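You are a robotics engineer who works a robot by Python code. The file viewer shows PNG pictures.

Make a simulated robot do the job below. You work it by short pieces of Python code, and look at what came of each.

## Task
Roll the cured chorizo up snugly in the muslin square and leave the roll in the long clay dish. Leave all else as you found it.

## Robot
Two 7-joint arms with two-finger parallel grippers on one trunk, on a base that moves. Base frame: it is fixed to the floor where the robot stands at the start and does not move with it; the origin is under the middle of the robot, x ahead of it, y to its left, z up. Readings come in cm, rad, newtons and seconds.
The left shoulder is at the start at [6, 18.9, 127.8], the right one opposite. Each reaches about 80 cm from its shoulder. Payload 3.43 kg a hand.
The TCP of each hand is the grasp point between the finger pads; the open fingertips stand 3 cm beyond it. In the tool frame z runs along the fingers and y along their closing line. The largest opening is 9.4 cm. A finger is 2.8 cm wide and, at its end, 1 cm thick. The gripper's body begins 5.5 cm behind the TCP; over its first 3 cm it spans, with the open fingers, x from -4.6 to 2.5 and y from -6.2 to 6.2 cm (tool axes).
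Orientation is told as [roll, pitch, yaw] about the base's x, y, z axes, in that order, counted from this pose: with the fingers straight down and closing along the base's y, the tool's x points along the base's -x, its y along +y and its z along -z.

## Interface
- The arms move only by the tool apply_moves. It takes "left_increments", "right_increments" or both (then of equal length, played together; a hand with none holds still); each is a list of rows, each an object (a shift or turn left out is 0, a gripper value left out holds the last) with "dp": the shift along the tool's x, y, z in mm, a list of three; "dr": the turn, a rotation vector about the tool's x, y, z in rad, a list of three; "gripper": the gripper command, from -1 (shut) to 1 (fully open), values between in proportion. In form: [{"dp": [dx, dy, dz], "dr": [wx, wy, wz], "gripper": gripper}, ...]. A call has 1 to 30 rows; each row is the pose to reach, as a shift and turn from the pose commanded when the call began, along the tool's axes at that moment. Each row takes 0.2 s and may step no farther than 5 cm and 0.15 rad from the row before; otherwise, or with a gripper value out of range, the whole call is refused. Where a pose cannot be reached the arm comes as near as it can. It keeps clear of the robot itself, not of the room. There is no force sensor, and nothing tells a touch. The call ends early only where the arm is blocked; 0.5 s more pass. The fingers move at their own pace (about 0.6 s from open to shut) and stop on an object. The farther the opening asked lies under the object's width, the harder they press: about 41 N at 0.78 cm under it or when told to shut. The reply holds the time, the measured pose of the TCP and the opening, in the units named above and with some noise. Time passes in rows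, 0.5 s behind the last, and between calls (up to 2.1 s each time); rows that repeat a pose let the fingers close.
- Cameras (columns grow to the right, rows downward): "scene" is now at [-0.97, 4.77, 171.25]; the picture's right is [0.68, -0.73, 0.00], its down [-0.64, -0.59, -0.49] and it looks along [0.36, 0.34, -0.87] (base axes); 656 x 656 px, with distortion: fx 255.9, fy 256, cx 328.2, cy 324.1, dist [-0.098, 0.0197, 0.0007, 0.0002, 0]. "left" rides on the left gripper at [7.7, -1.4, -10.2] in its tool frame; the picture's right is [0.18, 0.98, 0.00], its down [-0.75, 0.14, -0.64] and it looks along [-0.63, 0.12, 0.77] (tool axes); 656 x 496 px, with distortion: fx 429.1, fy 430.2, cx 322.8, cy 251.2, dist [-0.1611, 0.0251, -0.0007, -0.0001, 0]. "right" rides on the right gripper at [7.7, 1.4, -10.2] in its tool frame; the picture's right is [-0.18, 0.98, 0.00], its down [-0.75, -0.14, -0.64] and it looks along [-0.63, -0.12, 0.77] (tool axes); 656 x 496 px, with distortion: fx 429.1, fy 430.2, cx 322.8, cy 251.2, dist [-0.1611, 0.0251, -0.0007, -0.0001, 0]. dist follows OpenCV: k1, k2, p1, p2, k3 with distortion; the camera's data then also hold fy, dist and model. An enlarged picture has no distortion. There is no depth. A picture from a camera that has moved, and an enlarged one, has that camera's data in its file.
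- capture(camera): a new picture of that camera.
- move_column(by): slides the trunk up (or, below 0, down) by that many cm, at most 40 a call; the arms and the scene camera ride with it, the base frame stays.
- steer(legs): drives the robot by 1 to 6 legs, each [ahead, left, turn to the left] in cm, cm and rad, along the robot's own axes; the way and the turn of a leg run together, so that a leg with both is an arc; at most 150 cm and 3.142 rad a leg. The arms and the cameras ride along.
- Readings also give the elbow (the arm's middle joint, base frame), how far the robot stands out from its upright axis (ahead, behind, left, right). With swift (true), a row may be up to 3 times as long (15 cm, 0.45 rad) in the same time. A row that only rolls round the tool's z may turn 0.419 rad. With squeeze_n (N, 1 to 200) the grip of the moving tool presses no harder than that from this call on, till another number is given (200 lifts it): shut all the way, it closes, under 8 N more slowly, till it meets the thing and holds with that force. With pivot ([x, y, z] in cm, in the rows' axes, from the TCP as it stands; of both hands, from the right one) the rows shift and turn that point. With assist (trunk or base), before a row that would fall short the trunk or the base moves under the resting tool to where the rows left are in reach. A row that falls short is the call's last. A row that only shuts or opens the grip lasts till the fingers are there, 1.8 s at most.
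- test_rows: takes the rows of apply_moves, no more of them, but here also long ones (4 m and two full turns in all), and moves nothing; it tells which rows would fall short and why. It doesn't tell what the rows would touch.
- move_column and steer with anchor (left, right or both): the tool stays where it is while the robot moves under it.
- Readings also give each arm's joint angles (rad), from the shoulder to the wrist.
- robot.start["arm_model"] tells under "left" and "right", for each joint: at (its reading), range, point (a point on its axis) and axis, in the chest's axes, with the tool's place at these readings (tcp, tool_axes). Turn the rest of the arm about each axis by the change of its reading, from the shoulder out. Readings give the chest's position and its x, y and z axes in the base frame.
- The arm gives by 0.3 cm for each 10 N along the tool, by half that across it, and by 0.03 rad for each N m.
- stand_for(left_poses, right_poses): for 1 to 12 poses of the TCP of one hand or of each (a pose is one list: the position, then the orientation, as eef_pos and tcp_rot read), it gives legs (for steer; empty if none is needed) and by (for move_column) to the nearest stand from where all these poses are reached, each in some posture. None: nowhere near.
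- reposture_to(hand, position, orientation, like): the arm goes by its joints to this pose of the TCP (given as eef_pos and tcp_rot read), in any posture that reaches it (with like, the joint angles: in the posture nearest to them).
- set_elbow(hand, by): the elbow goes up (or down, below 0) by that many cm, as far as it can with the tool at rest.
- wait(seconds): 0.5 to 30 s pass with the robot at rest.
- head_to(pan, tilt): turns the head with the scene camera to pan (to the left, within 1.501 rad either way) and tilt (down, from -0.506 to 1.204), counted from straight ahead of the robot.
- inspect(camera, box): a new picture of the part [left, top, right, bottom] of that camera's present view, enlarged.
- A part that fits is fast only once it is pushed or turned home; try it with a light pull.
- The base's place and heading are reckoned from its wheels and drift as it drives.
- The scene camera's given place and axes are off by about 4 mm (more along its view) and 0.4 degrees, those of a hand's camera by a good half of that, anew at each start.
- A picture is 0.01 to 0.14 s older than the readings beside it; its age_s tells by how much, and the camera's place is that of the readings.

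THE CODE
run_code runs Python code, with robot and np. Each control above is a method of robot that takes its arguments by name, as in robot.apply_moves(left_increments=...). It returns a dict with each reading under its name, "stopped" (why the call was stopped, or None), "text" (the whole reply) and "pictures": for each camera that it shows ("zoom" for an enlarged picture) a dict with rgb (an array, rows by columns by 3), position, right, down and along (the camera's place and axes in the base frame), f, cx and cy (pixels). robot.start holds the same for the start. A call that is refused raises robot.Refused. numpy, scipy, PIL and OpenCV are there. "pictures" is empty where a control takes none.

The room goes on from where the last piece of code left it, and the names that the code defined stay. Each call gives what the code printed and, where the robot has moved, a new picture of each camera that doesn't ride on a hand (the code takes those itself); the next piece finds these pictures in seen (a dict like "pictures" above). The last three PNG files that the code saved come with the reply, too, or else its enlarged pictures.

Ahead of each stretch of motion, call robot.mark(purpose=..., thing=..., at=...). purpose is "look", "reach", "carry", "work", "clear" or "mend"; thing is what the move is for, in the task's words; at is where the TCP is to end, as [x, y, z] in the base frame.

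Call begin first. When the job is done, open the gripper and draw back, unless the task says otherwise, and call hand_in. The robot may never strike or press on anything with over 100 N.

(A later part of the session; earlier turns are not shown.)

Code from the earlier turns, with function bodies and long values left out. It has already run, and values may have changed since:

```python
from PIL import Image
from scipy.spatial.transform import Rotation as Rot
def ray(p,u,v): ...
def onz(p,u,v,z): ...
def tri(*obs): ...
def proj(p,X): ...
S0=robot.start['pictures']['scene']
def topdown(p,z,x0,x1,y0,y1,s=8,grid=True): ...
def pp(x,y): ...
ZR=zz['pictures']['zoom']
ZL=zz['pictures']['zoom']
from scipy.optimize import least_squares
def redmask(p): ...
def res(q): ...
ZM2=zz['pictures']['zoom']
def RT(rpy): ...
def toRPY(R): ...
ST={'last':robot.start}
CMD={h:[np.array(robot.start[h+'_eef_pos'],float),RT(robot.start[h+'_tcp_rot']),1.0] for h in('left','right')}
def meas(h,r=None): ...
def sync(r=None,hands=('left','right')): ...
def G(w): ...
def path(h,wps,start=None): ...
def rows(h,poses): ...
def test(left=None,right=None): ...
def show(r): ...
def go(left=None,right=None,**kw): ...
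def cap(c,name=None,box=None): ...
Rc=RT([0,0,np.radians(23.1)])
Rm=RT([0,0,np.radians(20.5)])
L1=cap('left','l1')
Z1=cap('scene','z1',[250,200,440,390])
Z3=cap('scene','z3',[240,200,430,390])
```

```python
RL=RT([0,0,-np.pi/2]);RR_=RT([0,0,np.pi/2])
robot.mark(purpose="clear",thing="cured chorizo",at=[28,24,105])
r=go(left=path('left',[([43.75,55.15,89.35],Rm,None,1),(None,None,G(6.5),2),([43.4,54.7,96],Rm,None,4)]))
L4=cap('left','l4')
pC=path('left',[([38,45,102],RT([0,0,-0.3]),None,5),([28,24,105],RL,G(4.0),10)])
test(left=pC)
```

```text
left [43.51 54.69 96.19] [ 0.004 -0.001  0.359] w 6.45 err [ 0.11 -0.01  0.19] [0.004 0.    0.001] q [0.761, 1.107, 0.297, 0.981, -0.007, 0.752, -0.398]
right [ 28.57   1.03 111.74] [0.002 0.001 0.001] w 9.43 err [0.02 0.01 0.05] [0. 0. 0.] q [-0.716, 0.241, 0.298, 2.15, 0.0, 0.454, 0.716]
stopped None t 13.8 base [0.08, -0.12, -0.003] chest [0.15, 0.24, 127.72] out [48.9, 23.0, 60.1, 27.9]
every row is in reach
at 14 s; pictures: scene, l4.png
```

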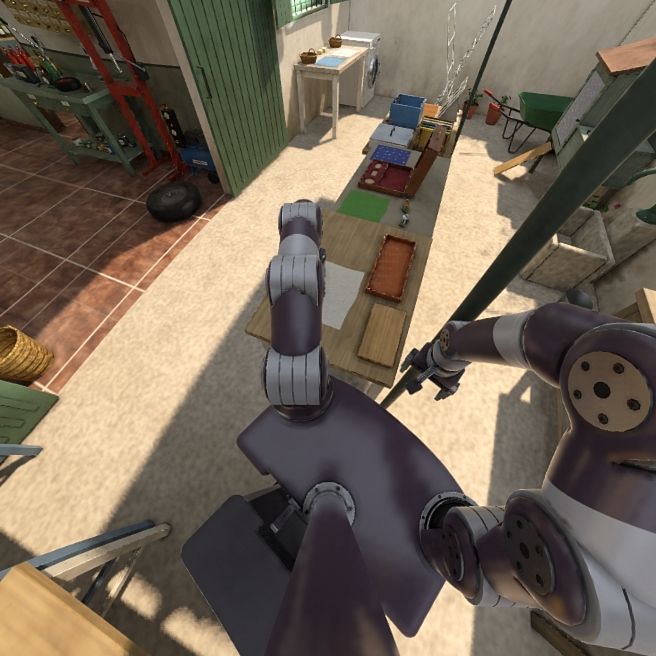

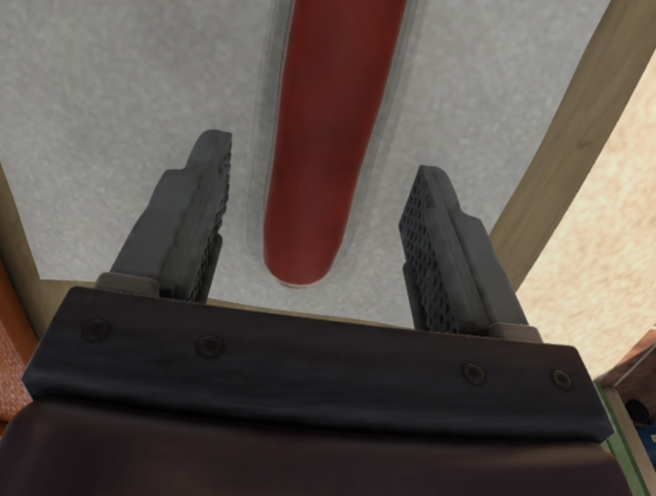

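```python
print('bench',onz(S0,25,565,85),onz(S0,25,565,75),onz(S0,150,655,85))
r=go(left=pC)
robot.mark(purpose="reach",thing="muslin square",at=[47,72,100])
r=robot.steer(legs=[[-28,52,0],[8,81,-1.213]]);print(r['text']);sync(r)
r=robot.head_to(pan=0,tilt=1.05);sync(r)
```

```text
bench [-77.14428116  47.14832202  85.        ] [-85.97608187  52.06175066  75.        ] [-61.06411365   7.15927848  85.        ]
left [ 28.08  23.89 104.96] [-0.002  0.006 -1.572] w 4.23 err [ 0.08 -0.11 -0.04] [ 0.006  0.002 -0.001] q [0.213, 0.08, 0.742, 2.178, -0.035, 0.145, -1.751]
right [ 28.62   0.87 111.69] [0.002 0.001 0.001] w 9.43 err [ 0.07 -0.15  0.  ] [0. 0. 0.] q [-0.717, 0.244, 0.297, 2.147, 0.0, 0.456, 0.717]
stopped None t 18.3 base [0.08, -0.12, -0.003] chest [0.18, 0.09, 127.7] out [34.1, 23.0, 34.2, 28.0]
time: 25.5
left_eef_pos: [55.5, 88.16, 105.05]
left_tcp_rot: [-0.004, -0.002, -2.794]
left_grip_width: 3.94
left_joint angles: [0.215, 0.082, 0.738, 2.18, -0.012, 0.145, -1.775]
left_elbow: [51.88, 94.17, 151.8]
right_eef_pos: [34.19, 79.65, 111.71]
right_tcp_rot: [-0.002, 0.003, -1.22]
right_grip_width: 9.43
right_joint angles: [-0.714, 0.243, 0.298, 2.149, 0.0, 0.454, 0.714]
right_elbow: [20.66, 86.78, 154.92]
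trunk travel left (down, up): [-85.0, 14.0]
robot x, y, heading: [23.58, 106.37, -1.217]
stands out: [34.1, 25.3, 34.3, 27.9]
chest position: [23.62, 106.3, 127.78]
chest axes: [[0.3446, -0.9388, -0.0009], [0.9387, 0.3446, -0.0019], [0.0021, -0.0002, 1.0]]
head pan, tilt: [0.752, 1.054]
cut short: leg 2
at 27 s; pictures: scene
```

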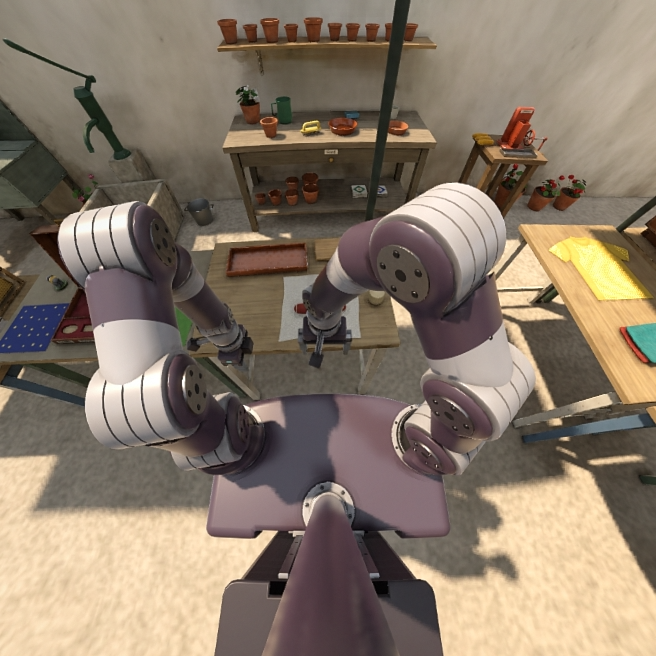

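```python
print(r['text'])
S2=cap('scene');Z2=cap('scene','z2',[200,220,420,440]);R2=cap('right','r2');L5=cap('left')
def frame(r):
    x,y,h=r['robot x, y, heading'];return np.array([x,y,0.]),Rot.from_euler('z',h).as_matrix()
WO,WR=frame(r)
def toW(P): return (np.array(P)-WO)@WR
def toB(P): return WR@np.array(P,float)+WO
def camW(p):
    q=dict(p);q['position']=toW(p['position'])
    for k in('right','down','along'): q[k]=np.array(p[k])@WR
    return q
a=topdown(camW(Z2),85.5,20,110,-45,65,7);b=topdown(camW(Z3),85.5,20,110,-45,65,7)
Image.fromarray(np.hstack([a,b])).save('a.png')
```

```text
time: 27.0
left_eef_pos: [55.54, 88.23, 105.03]
left_tcp_rot: [-0.004, 0.0, -2.792]
left_grip_width: 3.94
left_joint angles: [0.218, 0.084, 0.738, 2.178, -0.009, 0.145, -1.782]
left_elbow: [51.88, 94.17, 151.8]
right_eef_pos: [34.12, 79.6, 111.72]
right_tcp_rot: [-0.003, 0.001, -1.217]
right_grip_width: 9.43
right_joint angles: [-0.717, 0.244, 0.297, 2.147, 0.0, 0.456, 0.717]
right_elbow: [20.66, 86.78, 154.92]
trunk travel left (down, up): [-85.0, 14.0]
robot x, y, heading: [23.54, 106.36, -1.217]
stands out: [34.1, 25.2, 34.3, 28.0]
chest position: [23.55, 106.1, 127.72]
chest axes: [[0.3451, -0.9386, -0.0008], [0.9386, 0.3451, -0.0007], [0.0009, -0.0006, 1.0]]
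head pan, tilt: [0.0, 1.051]
at 27 s; pictures: z2.png, r2.png, a.png
```

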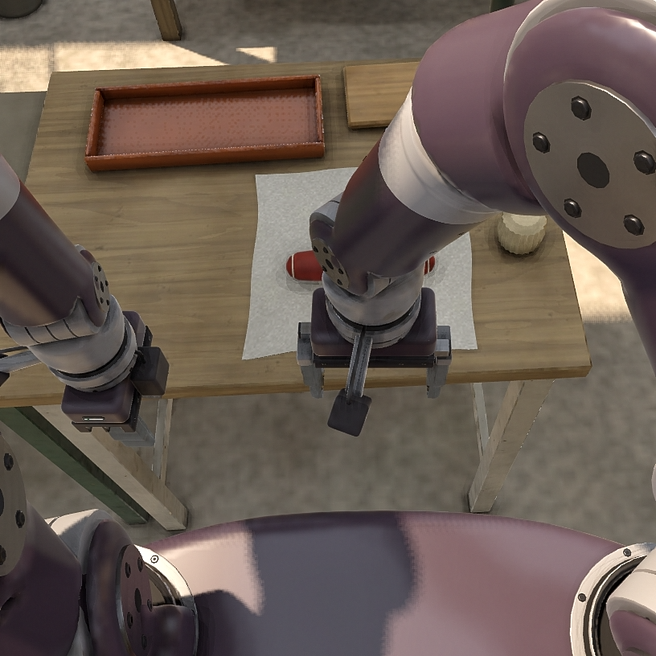

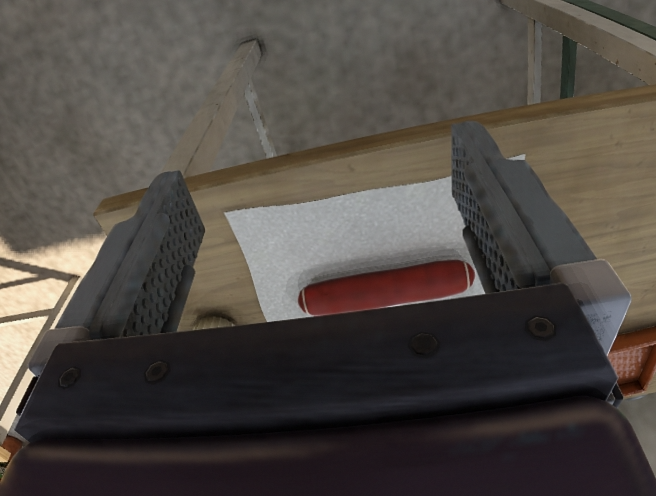

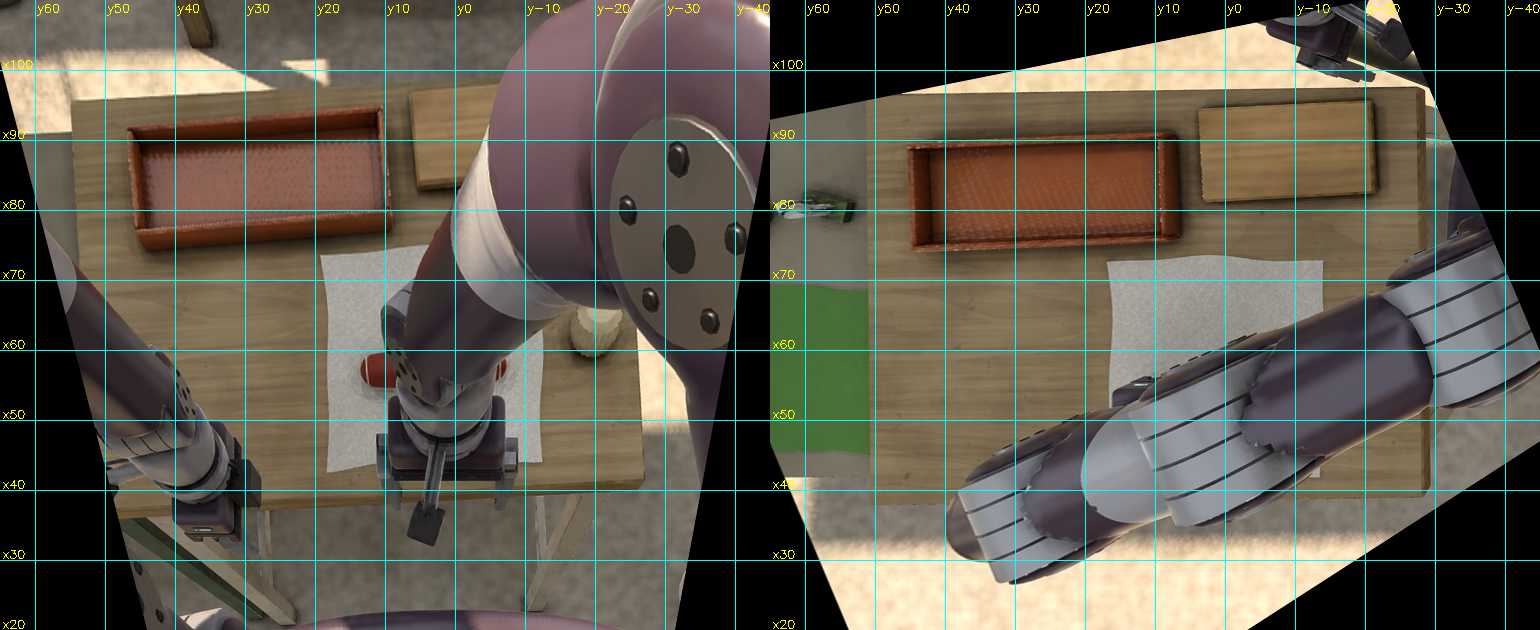

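```python
Z2w,R2w=camW(Z2),camW(R2)
print('cornerR',tri((Z2w,478,349),(R2w,224,213)),'cornerL',tri((Z2w,243,359),(R2w,525,155)))
print('legs',onz(Z2w,178,528,0),onz(Z2w,480,511,0),onz(R2w,250,42,0))
print('table',onz(Z2w,591,366,85.5),onz(Z2w,190,389,85.5),onz(R2w,97,213,85.5),onz(R2w,640,97,85.5))
print('edge',[onz(R2w,u,v,85.7).round(1) for u,v in [(224,213),(290,205),(350,194),(400,185),(450,176),(525,155)]])
print('chorizo',onz(R2w,299,301,87.9),onz(R2w,476,275,87.9),onz(Z2w,286,266,87.9),onz(Z2w,436,264,87.9))
AM=robot.start['arm_model']
def fk(h,q):
    m=AM[h];T=np.eye(4);pts=[]
    for i in range(7):
        a=np.array(m['axis'][i]);a/=np.linalg.norm(a);p=np.array(m['point'][i]);R=Rot.from_rotvec(a*(q[i]-m['at'][i])).as_matrix()
        pts.append(T[:3,:3]@p+T[:3,3]);M=np.eye(4);M[:3,:3]=R;M[:3,3]=p-R@p;T=T@M
    return T[:3,:3]@np.array(m['tcp'])+T[:3,3],T[:3,:3]@np.array(m['tool_axes']).T,np.array(pts)
def ik(h,p,R,q0,zc=127.75):
    lo,hi=np.array(AM[h]['range']).T
    def f(q):
        pp,RR,_=fk(h,q);return np.r_[pp+[0,0,zc]-p,20*Rot.from_matrix(RR@R.T).as_rotvec(),0.02*(q-q0)]
    s=least_squares(f,np.clip(q0,lo+.031,hi-.031),bounds=(lo+.03,hi-.03));return s.x.round(2),np.linalg.norm(s.fun[:6]).round(2)
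def tilt(R,a): return Rot.from_euler('y',-np.radians(a)).as_matrix()@R   # a>0: fingers point forward
q0=np.array(r['left_joint angles'])
for zc in (127.75,120,113):
    print(zc)
    for x,y,z_,a in [(29,8,88.5,0),(44,8,93,0),(44,8,91,-20),(58,6,93,0),(62,6,93,0),(62,6,93,20),(59,0,89.5,0),(69.5,24,90,25),(69.5,24,90,15)]:
        print((x,y,z_,a),ik('left',np.array([x,y,z_]),tilt(RL,a),q0,zc))
```

```text
cornerR (array([ 43.56, -12.44,  86.18]), [0.09, 0.09]) cornerL (array([43.38, 18.48, 84.  ]), [0.06, 0.06])
legs [40.95819741 47.26616648  0.        ] [ 44.73563293 -22.64510942   0.        ] [ 44.63065424 -22.91984626   0.        ]
table [ 41.51358835 -26.98567869  85.5       ] [38.36648834 24.53606045 85.5       ] [ 41.11404255 -26.56243115  85.5       ] [37.90746011 29.01376878 85.5       ]
edge [array([ 43.8, -12.7,  85.7]), array([44.1, -5.7, 85.7]), array([43.9,  0.4, 85.7]), array([43.8,  5.4, 85.7]), array([43.6, 10.4, 85.7]), array([42.4, 17.7, 85.7])]
chorizo [55.62947722 -7.29585727 87.9       ] [55.31361763 12.74822935 87.9       ] [55.45874318 13.14318082 87.9       ] [55.75319661 -7.28274791 87.9       ]
127.75
(29, 8, 88.5, 0) (array([-0.44,  0.71,  0.87,  1.71, -0.01, -0.15, -1.13]), np.float64(0.0))
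(44, 8, 93, 0) (array([-0.28,  0.83,  0.54,  1.46,  0.  ,  0.31, -1.3 ]), np.float64(0.0))
(44, 8, 91, -20) (array([-0.23,  1.14,  0.33,  1.18,  0.11,  0.83, -1.42]), np.float64(0.0))
(58, 6, 93, 0) (array([-0.24,  1.34,  0.13,  0.86,  0.  ,  0.81, -1.33]), np.float64(0.0))
(62, 6, 93, 0) (array([-0.22,  1.63, -0.22,  0.76,  0.  ,  0.93, -1.35]), np.float64(0.88))
(62, 6, 93, 20) (array([-0.25,  1.21,  0.29,  0.96, -0.25,  0.36, -1.1 ]), np.float64(0.0))
(59, 0, 89.5, 0) (array([-0.34,  1.72, -0.21,  0.69,  0.  ,  0.93, -1.23]), np.float64(0.41))
(69.5, 24, 90, 25) (array([ 0.1 ,  1.66, -0.03,  0.58,  0.09,  0.5 , -1.73]), np.float64(0.0))
(69.5, 24, 90, 15) (array([ 0.09,  1.88, -0.22,  0.34,  0.03,  0.83, -1.68]), np.float64(1.41))
120
(29, 8, 88.5, 0) (array([-0.44,  0.47,  0.77,  1.95, -0.03, -0.05, -1.11]), np.float64(0.0))
(44, 8, 93, 0) (array([-0.27,  0.62,  0.52,  1.57,  0.  ,  0.44, -1.3 ]), np.float64(0.0))
(44, 8, 91, -20) (array([-0.23,  0.92,  0.35,  1.3 ,  0.1 ,  0.92, -1.41]), np.float64(0.0))
(58, 6, 93, 0) (array([-0.24,  1.13,  0.16,  0.97,  0.  ,  0.88, -1.33]), np.float64(0.0))
(62, 6, 93, 0) (array([-0.22,  1.4 , -0.22,  0.98,  0.  ,  0.93, -1.35]), np.float64(1.1))
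(62, 6, 93, 20) (array([-0.25,  1.  ,  0.31,  1.08, -0.21,  0.43, -1.14]), np.float64(0.0))
(59, 0, 89.5, 0) (array([-0.34,  1.48, -0.21,  0.94,  0.  ,  0.93, -1.23]), np.float64(0.29))
(69.5, 24, 90, 25) (array([ 0.1 ,  1.34,  0.1 ,  0.79,  0.09,  0.48, -1.74]), np.float64(0.0))
(69.5, 24, 90, 15) (array([ 0.09,  1.68, -0.21,  0.48,  0.03,  0.93, -1.68]), np.float64(0.13))
113
(29, 8, 88.5, 0) (array([-0.44,  0.21,  0.73,  2.06,  0.01,  0.15, -1.15]), np.float64(0.0))
(44, 8, 93, 0) (array([-0.27,  0.46,  0.47,  1.63,  0.  ,  0.59, -1.3 ]), np.float64(0.0))
(44, 8, 91, -20) (array([-0.23,  1.  , -0.21,  1.74,  0.1 ,  0.93, -1.41]), np.float64(0.66))
(58, 6, 93, 0) (array([-0.24,  1.14, -0.21,  1.27,  0.  ,  0.93, -1.33]), np.float64(0.35))
(62, 6, 93, 0) (array([-0.22,  1.21, -0.22,  1.13,  0.  ,  0.93, -1.35]), np.float64(1.97))
(62, 6, 93, 20) (array([-0.25,  0.85,  0.28,  1.14, -0.17,  0.54, -1.19]), np.float64(0.0))
(59, 0, 89.5, 0) (array([-0.34,  1.28, -0.22,  1.11,  0.  ,  0.93, -1.23]), np.float64(0.92))
(69.5, 24, 90, 25) (array([ 0.1 ,  1.16,  0.13,  0.87,  0.08,  0.55, -1.72]), np.float64(0.0))
(69.5, 24, 90, 15) (array([ 0.09,  1.47, -0.21,  0.7 ,  0.03,  0.93, -1.68]), np.float64(0.12))
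at 27 s; pictures: none, as the robot has not moved
```

```python
r=robot.steer(legs=[[16.7,5.8,0.03]]);print(r['text']);sync(r)
WO,WR=frame(r)
Z4=camW(cap('scene','z4',[215,230,455,470]));R4=camW(cap('right','r4'));L6=camW(cap('left','l6'))
```

```text
time: 29.1
left_eef_pos: [67.45, 75.64, 105.0]
left_tcp_rot: [-0.005, 0.001, -2.761]
left_grip_width: 3.94
left_joint angles: [0.218, 0.084, 0.738, 2.18, -0.009, 0.145, -1.782]
left_elbow: [63.35, 81.61, 151.98]
right_eef_pos: [46.19, 66.34, 111.7]
right_tcp_rot: [-0.002, 0.002, -1.188]
right_grip_width: 9.43
right_joint angles: [-0.717, 0.244, 0.297, 2.147, 0.0, 0.456, 0.719]
right_elbow: [32.87, 73.56, 154.91]
trunk travel left (down, up): [-85.0, 14.0]
robot x, y, heading: [34.66, 92.67, -1.189]
stands out: [34.2, 26.2, 34.3, 28.0]
chest position: [34.86, 92.67, 127.81]
chest axes: [[0.3734, -0.9277, -0.0012], [0.9277, 0.3734, -0.0008], [0.0012, -0.0008, 1.0]]
head pan, tilt: [0.0, 1.051]
at 29 s; pictures: scene, z4.png, r4.png, l6.png
```

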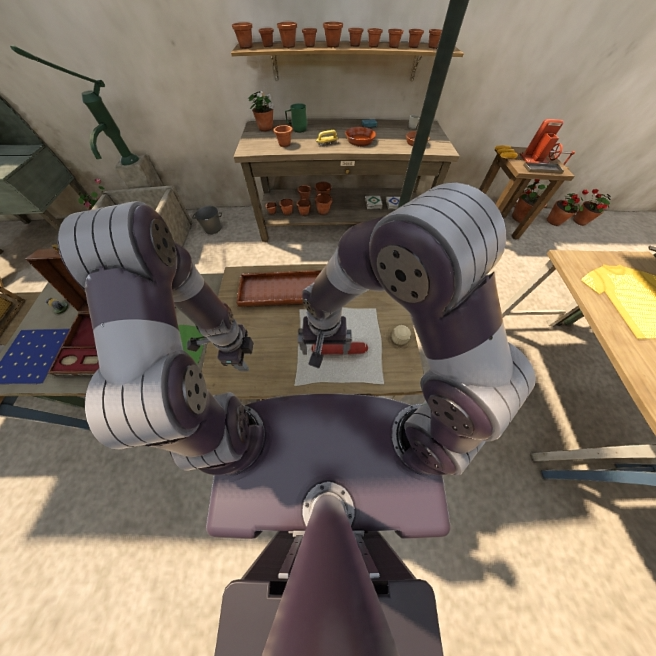

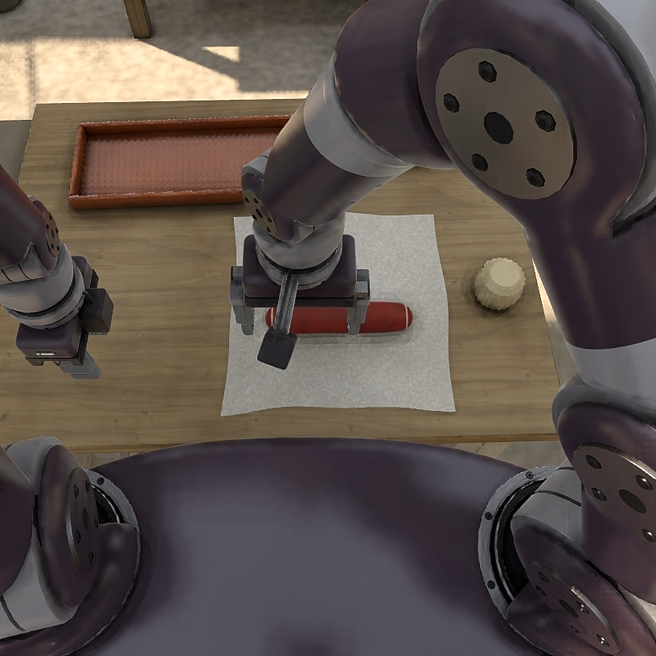

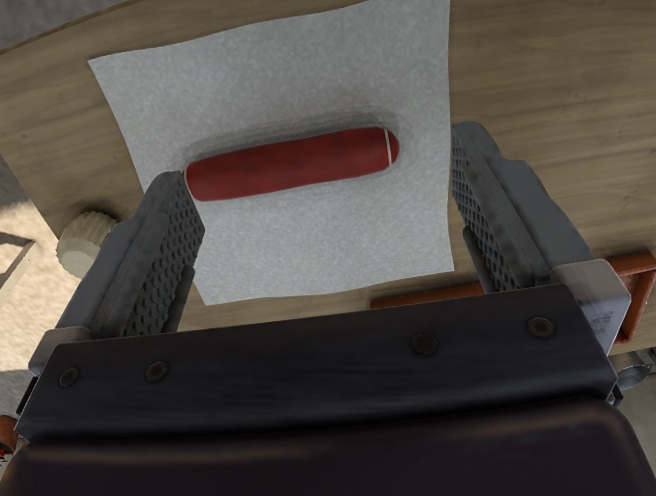

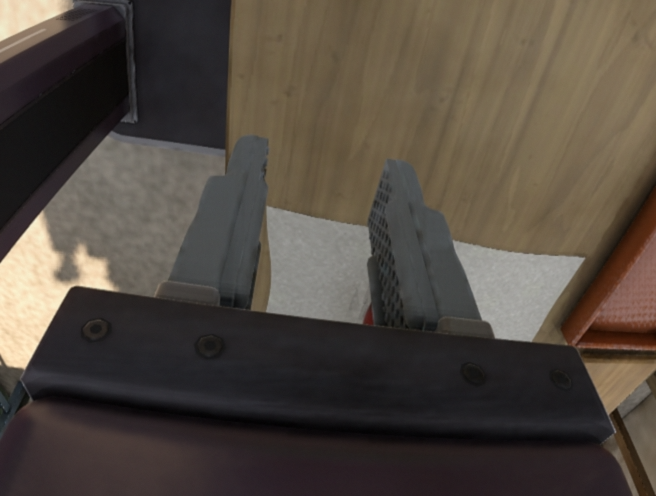

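```python
def meas(h,r=None):
    r=r or ST['last'];return toW(r[h+'_eef_pos']),WR.T@RT(r[h+'_tcp_rot'])
def show(r):
    for h in('left','right'):
        p,R=meas(h,r);print(h,p.round(2),np.degrees(toRPY(R)).round(1),'w',r[h+'_grip_width'],'err',(p-CMD[h][0]).round(2),np.round(Rot.from_matrix(R@CMD[h][1].T).as_rotvec(),3),'q',r[h+'_joint angles'])
    print('stopped',r['stopped'],'t',r['time'],'base',r['robot x, y, heading'],'chest',r['chest position'])
def mark(purpose,thing,at): robot.mark(purpose=purpose,thing=thing,at=[round(float(v),1) for v in toB(at)])
def capW(c,name=None,box=None): return camW(cap(c,name,box))
sync(r);show(r)
a=capW('left','a',[540,215,640,315]);b=capW('right','b',[410,220,510,320])
Image.fromarray(np.hstack([a['rgb'],b['rgb']])).save('a.png')
m=[topdown(p,85.6,18,66,-28,22,11) for p in (Z4,R4,L6)]
Image.fromarray(np.hstack(m)).save('b.png')
print(tri((L6,584,258),(R4,453,270)),tri((R4,88,60),(Z4,455,411)),tri((R4,205,305),(Z4,433,215)))
```

```text
left [ 28.02  24.08 105.  ] [ -0.3   0.1 -90.1] w 3.94 err [0. 0. 0.] [0. 0. 0.] q [0.218, 0.084, 0.738, 2.18, -0.009, 0.145, -1.782]
right [ 28.73   0.89 111.7 ] [-0.1  0.1  0.1] w 9.43 err [0. 0. 0.] [0. 0. 0.] q [-0.717, 0.244, 0.297, 2.147, 0.0, 0.456, 0.719]
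stopped None t 29.1 base [34.66, 92.67, -1.189] chest [34.86, 92.67, 127.81]
(array([56.18, 11.29, 85.77]), [0.11, 0.11]) (array([ 26.36, -19.02,  85.52]), [0.02, 0.02]) (array([ 56.69, -18.91,  85.97]), [0.07, 0.07])
at 29 s; pictures: a.png, b.png
```

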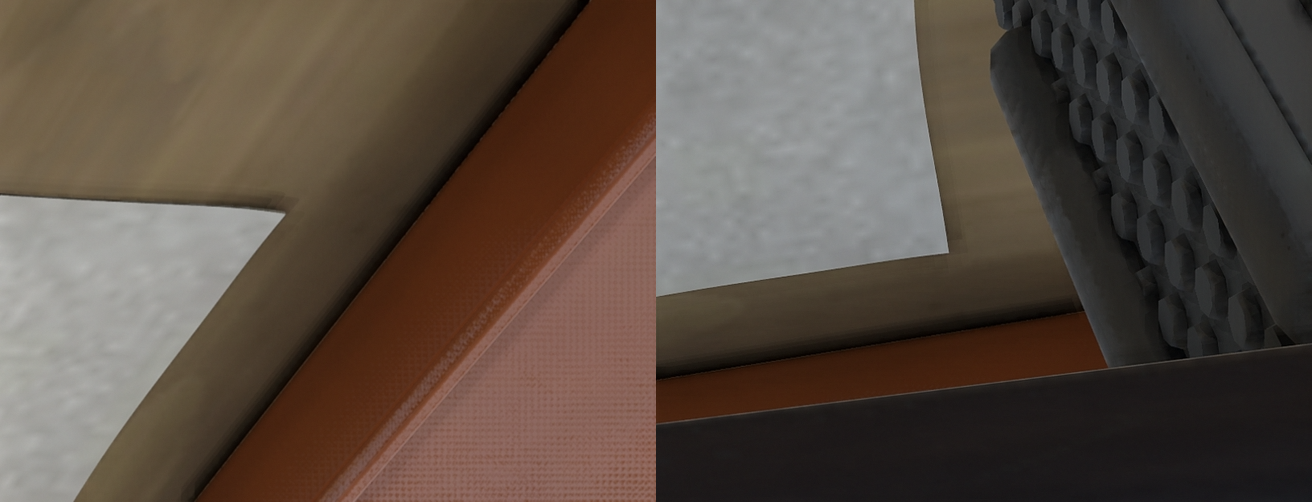

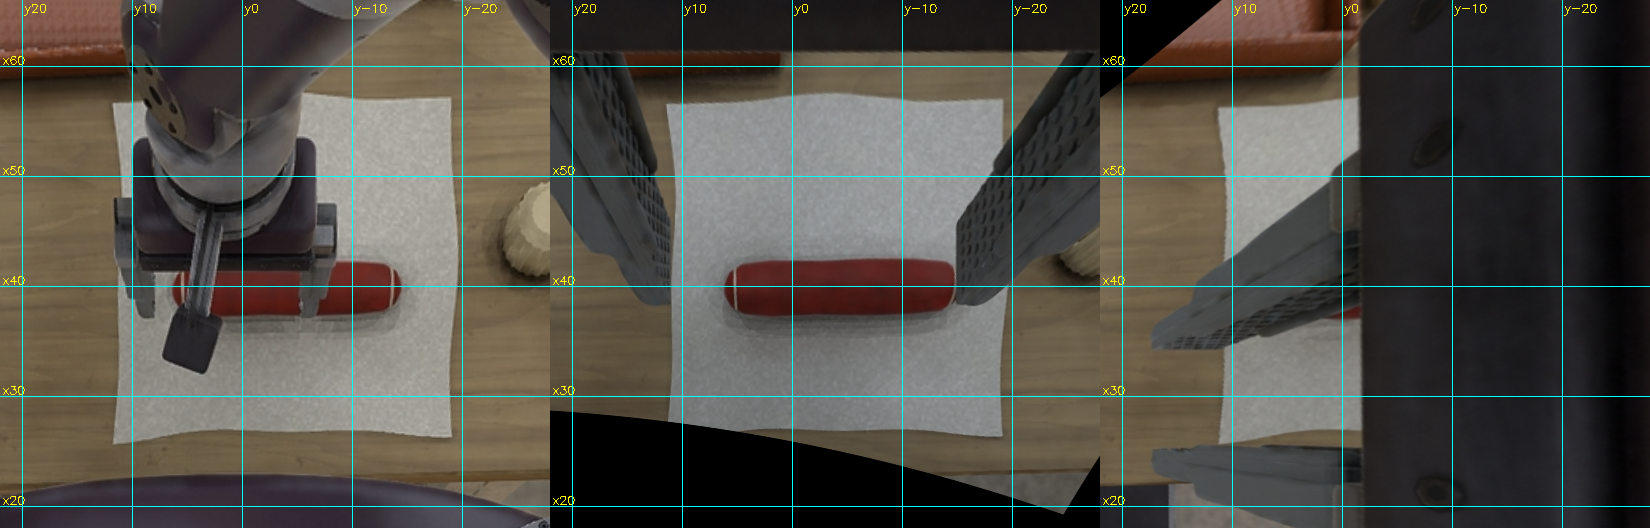

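```python
def intool(p,h,u,v,y):
    P,R=meas(h);o,d=ray(p,u,v);o=R.T@(o-P);d=R.T@d;return (o+d*(y-o[1])/d[1]).round(2)
f1=capW('left','f1',[200,115,470,345])
print(intool(L6,'left',387,159,1.97),intool(L6,'left',369,222,1.97))
print(intool(R4,'right',453,124,4.71),intool(R4,'right',451,190,4.71),intool(R4,'right',180,171,-4.71),intool(R4,'right',205,231,-4.71))
YL,YR=4.0,-11.8
pl=path('left',[([28.3,16,103],RL,G(3.5),6),([29.3,YL,91.5],RL,G(3.5),10)])
pr=path('right',[([29,-10,104],RT([0,0,1.1]),G(5),8),([29.3,YR,91.5],RR_,G(3.5),8)])
test(pl,pr)
```

```text
[1.45 1.97 2.38] [-0.98  1.97  2.17]
[1.65 4.71 2.31] [-1.03  4.71  2.67] [ 1.22 -4.71  3.17] [-1.46 -4.71  3.08]
every row is in reach
at 29 s; pictures: scene, f1.png
```

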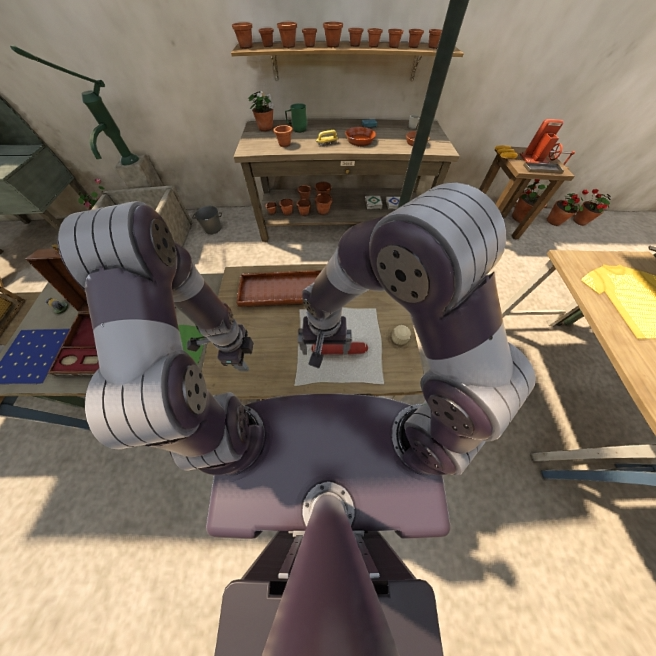

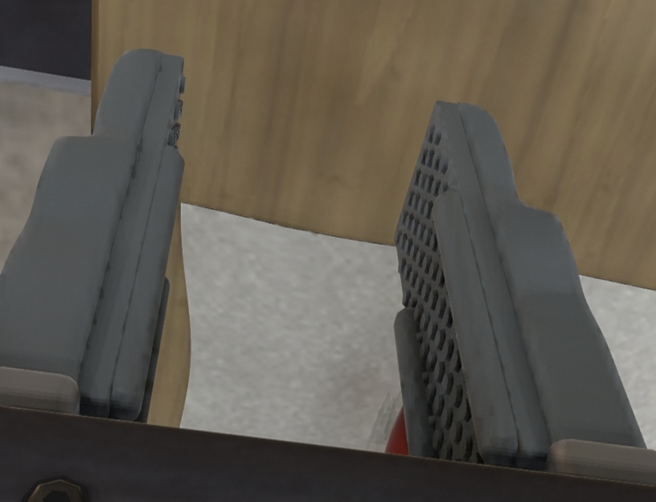

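```python
mark("reach","muslin square",[29.3,YL,88.4])
r=go(pl,pr)
La=capW('left','la');Ra=capW('right','ra');Za=capW('scene','za',[270,290,410,430])
```

```text
left [29.17  3.83 91.52] [ -0.1  -0.1 -90.1] w 3.55 err [-0.13 -0.17  0.02] [-0.001  0.002 -0.002] q [-0.581, 0.518, 0.998, 1.618, 0.218, 0.007, -1.21]
right [ 29.32 -11.84  91.44] [ 0.2 -0.1 90.1] w 3.5 err [ 0.02 -0.04 -0.06] [0.001 0.004 0.002] q [-0.291, 0.752, 0.628, 1.997, -0.002, -0.232, -1.279]
stopped None t 33.7 base [34.65, 92.68, -1.189] chest [34.72, 92.54, 127.84]
at 34 s; pictures: scene, la.png, ra.png, za.png
```

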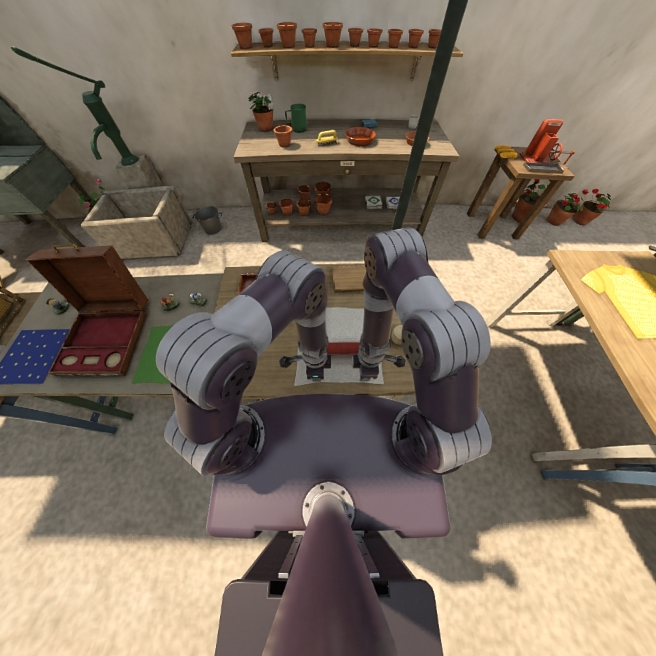

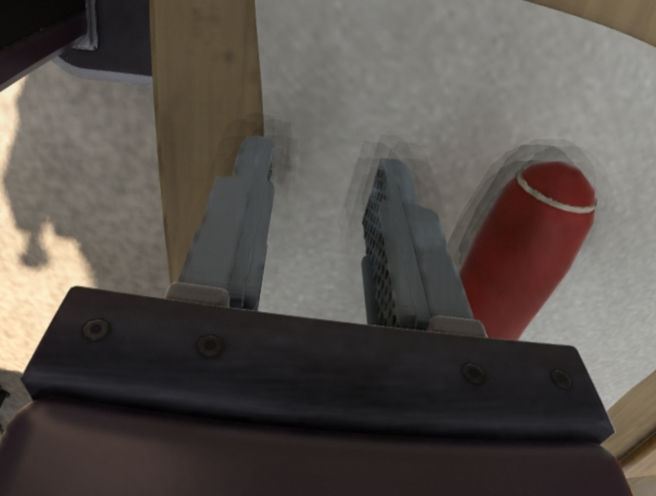

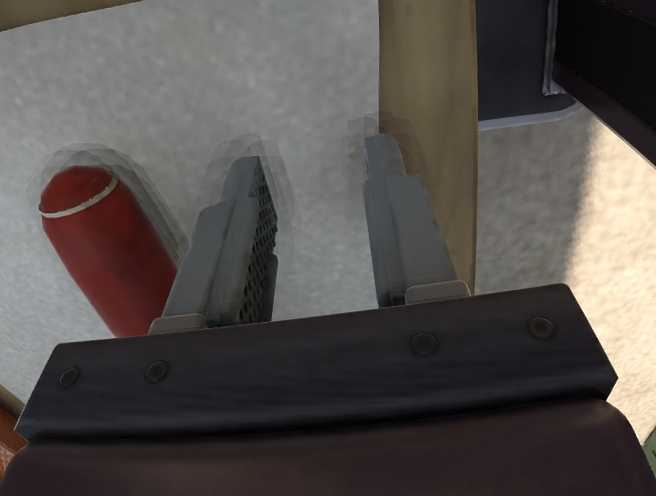

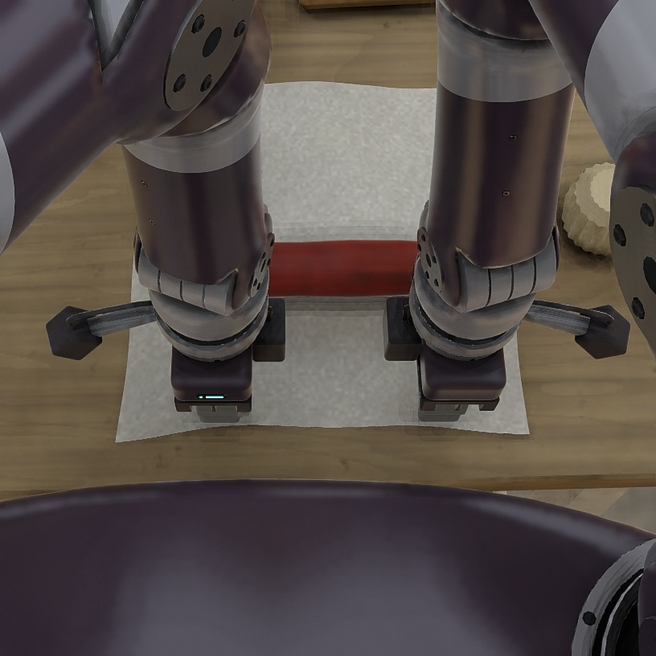

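```python
for u,v in [(256,5),(261,60),(264,115)]: print('L',onz(La,u,v,85.6).round(2))
for u,v in [(378,5),(379,60),(379,115)]: print('R',onz(Ra,u,v,85.6).round(2))
print('ch',tri((La,517,178),(R4,388,128)),tri((La,596,208),(R4,391,167)))
for u,v in [(517,178),(596,208),(462,275),(545,300)]: print(onz(La,u,v,87.9).round(2))
for u,v in [(117,178),(40,211),(178,270),(100,318)]: print(onz(Ra,u,v,87.9).round(2))
```

```text
L [26.12  8.72 85.6 ]
L [26.51  6.85 85.6 ]
L [26.85  4.74 85.6 ]
R [ 26.51 -16.8   85.6 ]
R [ 26.71 -14.9   85.6 ]
R [ 26.95 -12.78  85.6 ]
ch (array([36.64,  5.17, 87.96]), [0.1, 0.1]) (array([40.01,  5.02, 88.69]), [0.09, 0.09])
[36.56  5.14 87.9 ]
[40.65  4.59 87.9 ]
[3.637e+01 4.000e-02 8.790e+01]
[41.21 -0.8  87.9 ]
[ 37.   -13.24  87.9 ]
[ 41.13 -12.55  87.9 ]
[36.46 -8.39 87.9 ]
[41.88 -6.03 87.9 ]
at 34 s; pictures: none, as the robot has not moved
```

```python
r=go(path('left',[([29.6,YL,88.3],RL,None,4)]),path('right',[([29.6,YR,88.3],RR_,None,4)]))
Lb=capW('left','lb',[180,60,480,290]);Rb=capW('right','rb',[170,60,470,290])
```

```text
left [29.61  3.77 89.09] [ -0.1  -0.2 -89.8] w 3.48 err [ 0.01 -0.23  0.79] [-0.004  0.002  0.003] q [-0.567, 0.564, 1.091, 1.459, 0.213, 0.028, -1.216]
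right [ 29.47 -11.6   89.  ] [ 0.1 -0.1 90.1] w 3.5 err [-0.13  0.2   0.7 ] [0.001 0.002 0.002] q [-0.288, 0.836, 0.635, 1.915, -0.005, -0.243, -1.279]
stopped None t 35.2 base [34.65, 92.68, -1.189] chest [34.63, 92.87, 127.84]
at 35 s; pictures: scene, lb.png, rb.png
```

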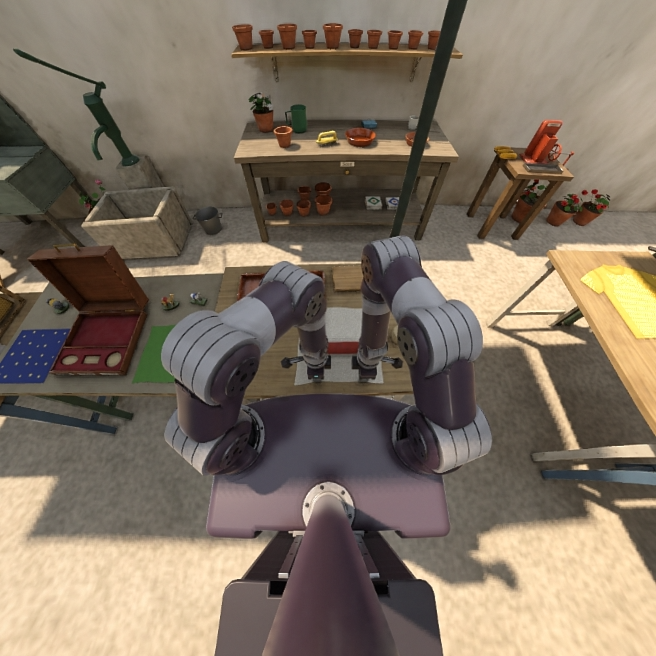

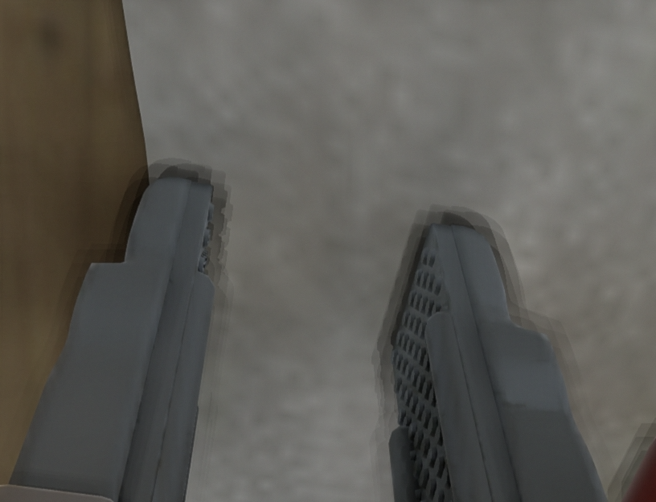

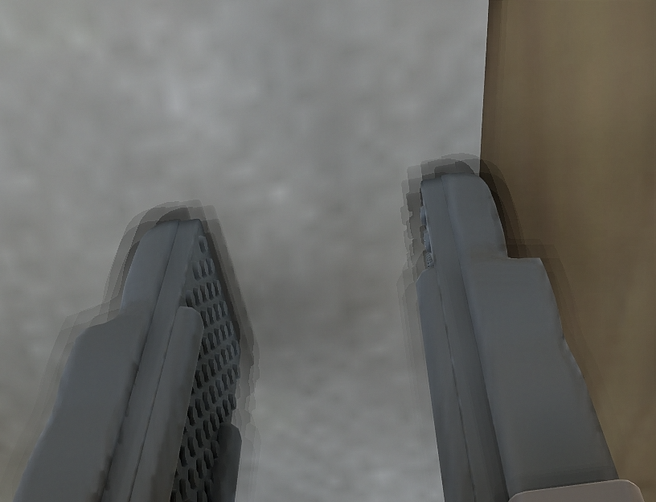

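```python
mark("work","muslin square",[31.2,YL,88.7])
def pinch(R,y):
    out=[]
    for w in [3.0,2.2,1.4,0.7,0.0]:
        out.append((np.array([29.6+(3.5-w)/2*0.9,y,88.65]),R,G(w)))
    out.append((out[-1][0],R,-1));return out
r=go(pinch(RL,YL),pinch(RR_,YR),squeeze_n=30)
Lb=capW('left','lb');Rb=capW('right','rb');Za=capW('scene','za',[270,290,410,430])
```

```text
left [31.29  3.76 89.04] [  0.3  -0.2 -89.9] w 0.21 err [ 0.11 -0.24  0.39] [-0.004 -0.005  0.002] q [-0.543, 0.668, 0.916, 1.546, 0.145, 0.007, -1.173]
right [ 31.12 -11.63  89.03] [ 0.1 -0.3 89.9] w 0.22 err [-0.06  0.17  0.38] [ 0.005  0.001 -0.002] q [-0.271, 0.843, 0.611, 1.885, -0.014, -0.197, -1.283]
stopped None t 37.3 base [34.65, 92.68, -1.189] chest [34.85, 92.84, 127.88]
at 37 s; pictures: scene, lb.png, rb.png, za.png
```

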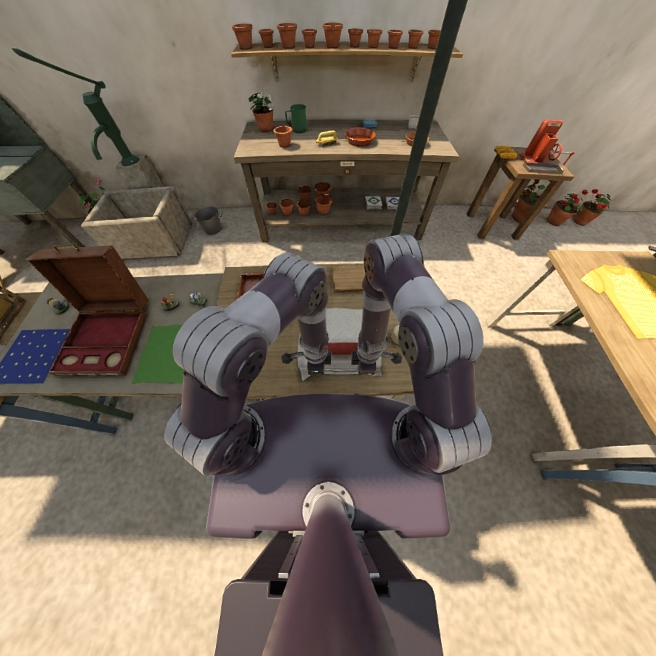

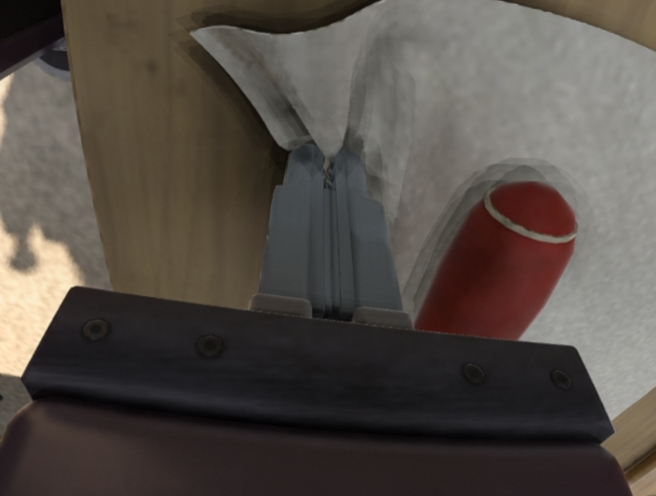

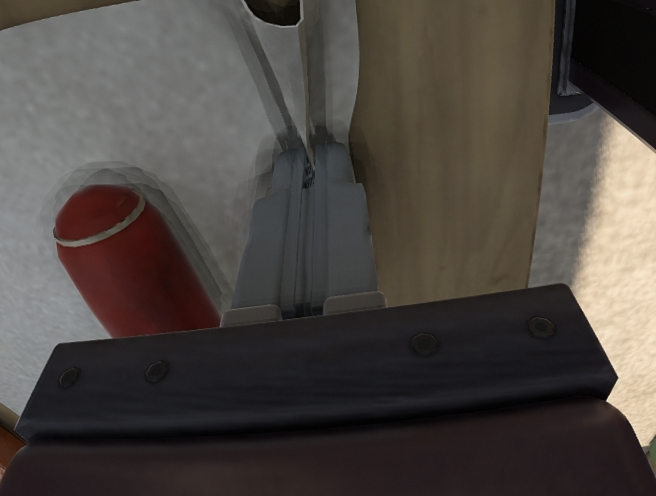

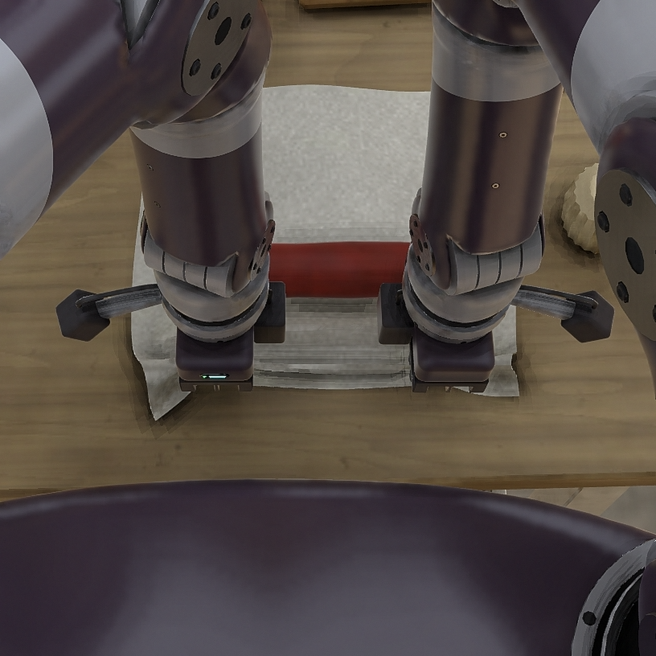

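```python
ZC=88.27
def tp(h,x,z,a,y,g):
    R=tilt(RL if h=='left' else RR_,a);return (np.array([x,y,z])-3.0*R[:,2],R,g)
def both(seq,yl=None,yr=None):
    yl=YL if yl is None else yl;yr=YR if yr is None else yr
    return [tp('left',x,z,a,yl,g) for x,z,a,g in seq],[tp('right',x,z,a,yr,g) for x,z,a,g in seq]
seq=[]
for i,th in enumerate(np.radians([8,20,34,50,68,88,110,135])):
    rr=2.3;l=7.0-rr*th
    seq.append((38.3-rr*np.sin(th)-l*np.cos(th),ZC-rr*np.cos(th)+l*np.sin(th)+0.05,-1.2*i,-1))
seq+=[(38.9,ZC+3.0,-10.5,-1),(39.8,ZC+2.95,-12.5,-1),(40.7,ZC+2.9,-14.5,-1),(41.5,ZC+2.75,-16.5,-1),(42.1,ZC+2.5,-18,-1)]
print(np.round(seq,1))
pl,pr=both(seq);test(pl,pr)
mark("work","muslin square",pl[-1][0])
r=go(pl,pr)
Lb=capW('left','lb');Rb=capW('right','rb');Za=capW('scene','za',[270,270,410,410])
```

```text
[[ 31.4  87.   -0.   -1. ]
 [ 31.7  88.3  -1.2  -1. ]
 [ 32.3  89.6  -2.4  -1. ]
 [ 33.3  90.7  -3.6  -1. ]
 [ 34.6  91.4  -4.8  -1. ]
 [ 35.9  91.7  -6.   -1. ]
 [ 37.   91.5  -7.2  -1. ]
 [ 37.8  91.1  -8.4  -1. ]
 [ 38.9  91.3 -10.5  -1. ]
 [ 39.8  91.2 -12.5  -1. ]
 [ 40.7  91.2 -14.5  -1. ]
 [ 41.5  91.  -16.5  -1. ]
 [ 42.1  90.8 -18.   -1. ]]
right hand would fall short: row 5, 6, 7, 8, 9, 10, 11, 12, 13 (row 5: the arm can't take that pose from this posture; short by 0.7 cm and 0.017 rad; another posture of the arm reaches the last pose; with assist the robot looks for a place from which the rows are in reach)
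left [34.81  3.9  94.65] [ -4.6  -0.3 -89.9] w 0.18 err [-8.22 -0.1   1.03] [-0.005 -0.234  0.002] q [-0.459, 0.606, 0.763, 1.587, 0.155, 0.258, -1.264]
right [ 34.17 -11.63  94.  ] [ 4.1 -0.1 89.9] w 0.2 err [-8.86  0.17  0.38] [ 0.001 -0.242 -0.002] q [-0.236, 1.026, -0.005, 2.199, -0.932, -0.021, -0.403]
stopped None t 39.0 base [34.65, 92.68, -1.189] chest [34.84, 92.43, 128.12]
at 39 s; pictures: scene, lb.png, rb.png, za.png
```

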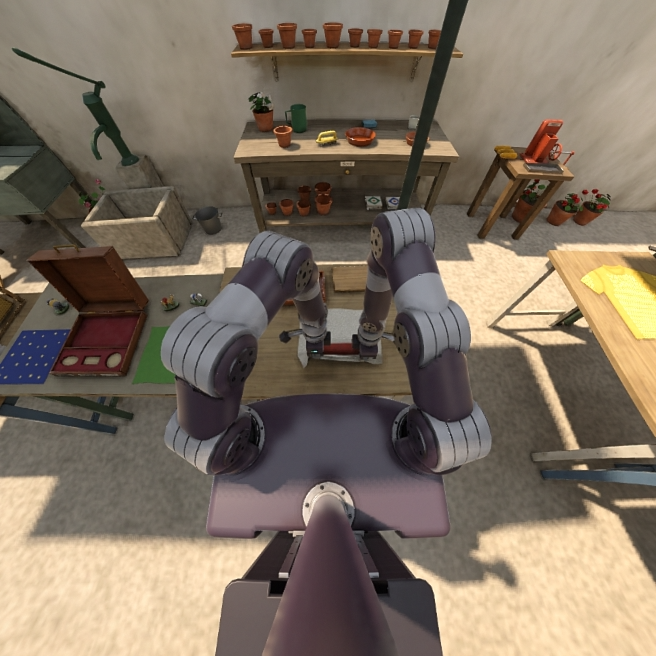

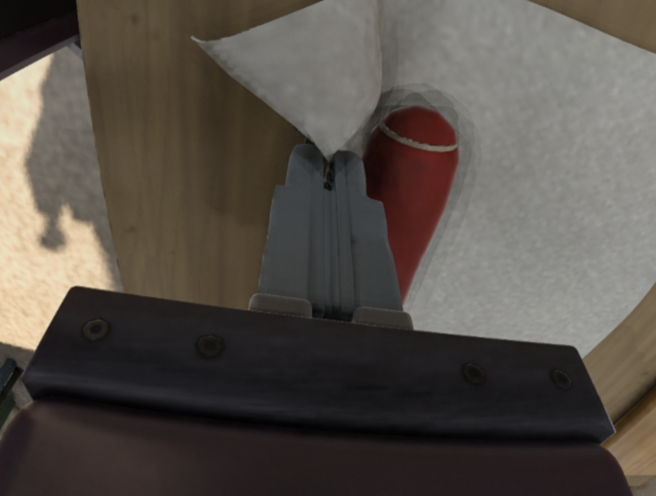

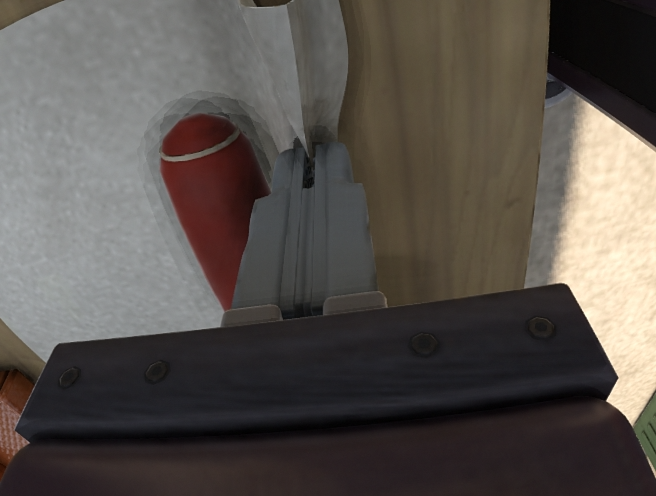

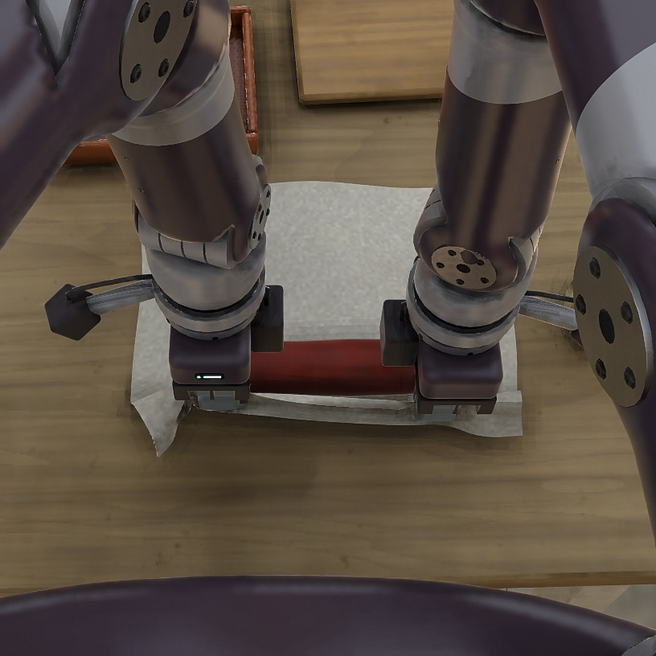

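```python
sync(r);CMD['left'][2]=-1;CMD['right'][2]=-1
print(r['text'][-400:])
def mk(tl):
    xs=[(35.8,91.6),(37.0,91.5),(37.9,91.3),(38.9,91.27),(39.8,91.2),(40.7,91.15),(41.5,91.0),(42.1,90.8)]
    return [(x,z,a,-1) for (x,z),a in zip(xs,tl)]
for tl in ([-4]*8,[-2,0,0,0,0,0,0,0],np.linspace(-6,-18,8),[0,0,0,-3,-7,-11,-15,-18],np.linspace(-4,-10,8)):
    pl,pr=both(mk(tl));print(np.round(tl));test(pl,pr)
```

```text
allow a turn about the tool's z of: [1.745, -4.363]
right joints allow a turn about the tool's z of: [3.491, -4.538]
trunk travel left (down, up): [-85.1, 13.9]
robot x, y, heading: [34.65, 92.68, -1.189]
stands out: [42.7, 26.2, 27.6, 26.8]
chest position: [34.84, 92.43, 128.12]
chest axes: [[0.3734, -0.9277, -0.0019], [0.9277, 0.3734, 0.0004], [0.0004, -0.0019, 1.0]]
head pan, tilt: [0.0, 1.051]
[-4 -4 -4 -4 -4 -4 -4 -4]
right hand would fall short: row 2, 3, 4, 5, 6, 7, 8 (row 2: joint 5 at its end (1 is at the shoulder); short by 1.0 cm and 0.0 rad; another posture of the arm reaches the last pose; with assist the robot looks for a place from which the rows are in reach)
[-2  0  0  0  0  0  0  0]
right hand would fall short: row 4 (row 4: the arm can't take that pose from this posture; short by 0.8 cm and 0.0 rad; another posture of the arm reaches the last pose; with assist the robot looks for a place from which the rows are in reach)
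[ -6.  -8.  -9. -11. -13. -15. -16. -18.]
right hand would fall short: row 1, 2, 3, 4, 5, 6, 7, 8 (row 1: the arm can't take that pose from this posture; short by 2.0 cm and 0.035 rad; another posture of the arm reaches the last pose; with assist the robot looks for a place from which the rows are in reach)
[  0   0   0  -3  -7 -11 -15 -18]
every row is in reach
[ -4.  -5.  -6.  -7.  -7.  -8.  -9. -10.]
right hand would fall short: row 2, 3, 4, 5, 6, 7, 8 (row 2: joint 5 at its end (1 is at the shoulder); short by 1.1 cm and 0.017 rad; another posture of the arm reaches the last pose; with assist the robot looks for a place from which the rows are in reach)
at 39 s; pictures: scene
```

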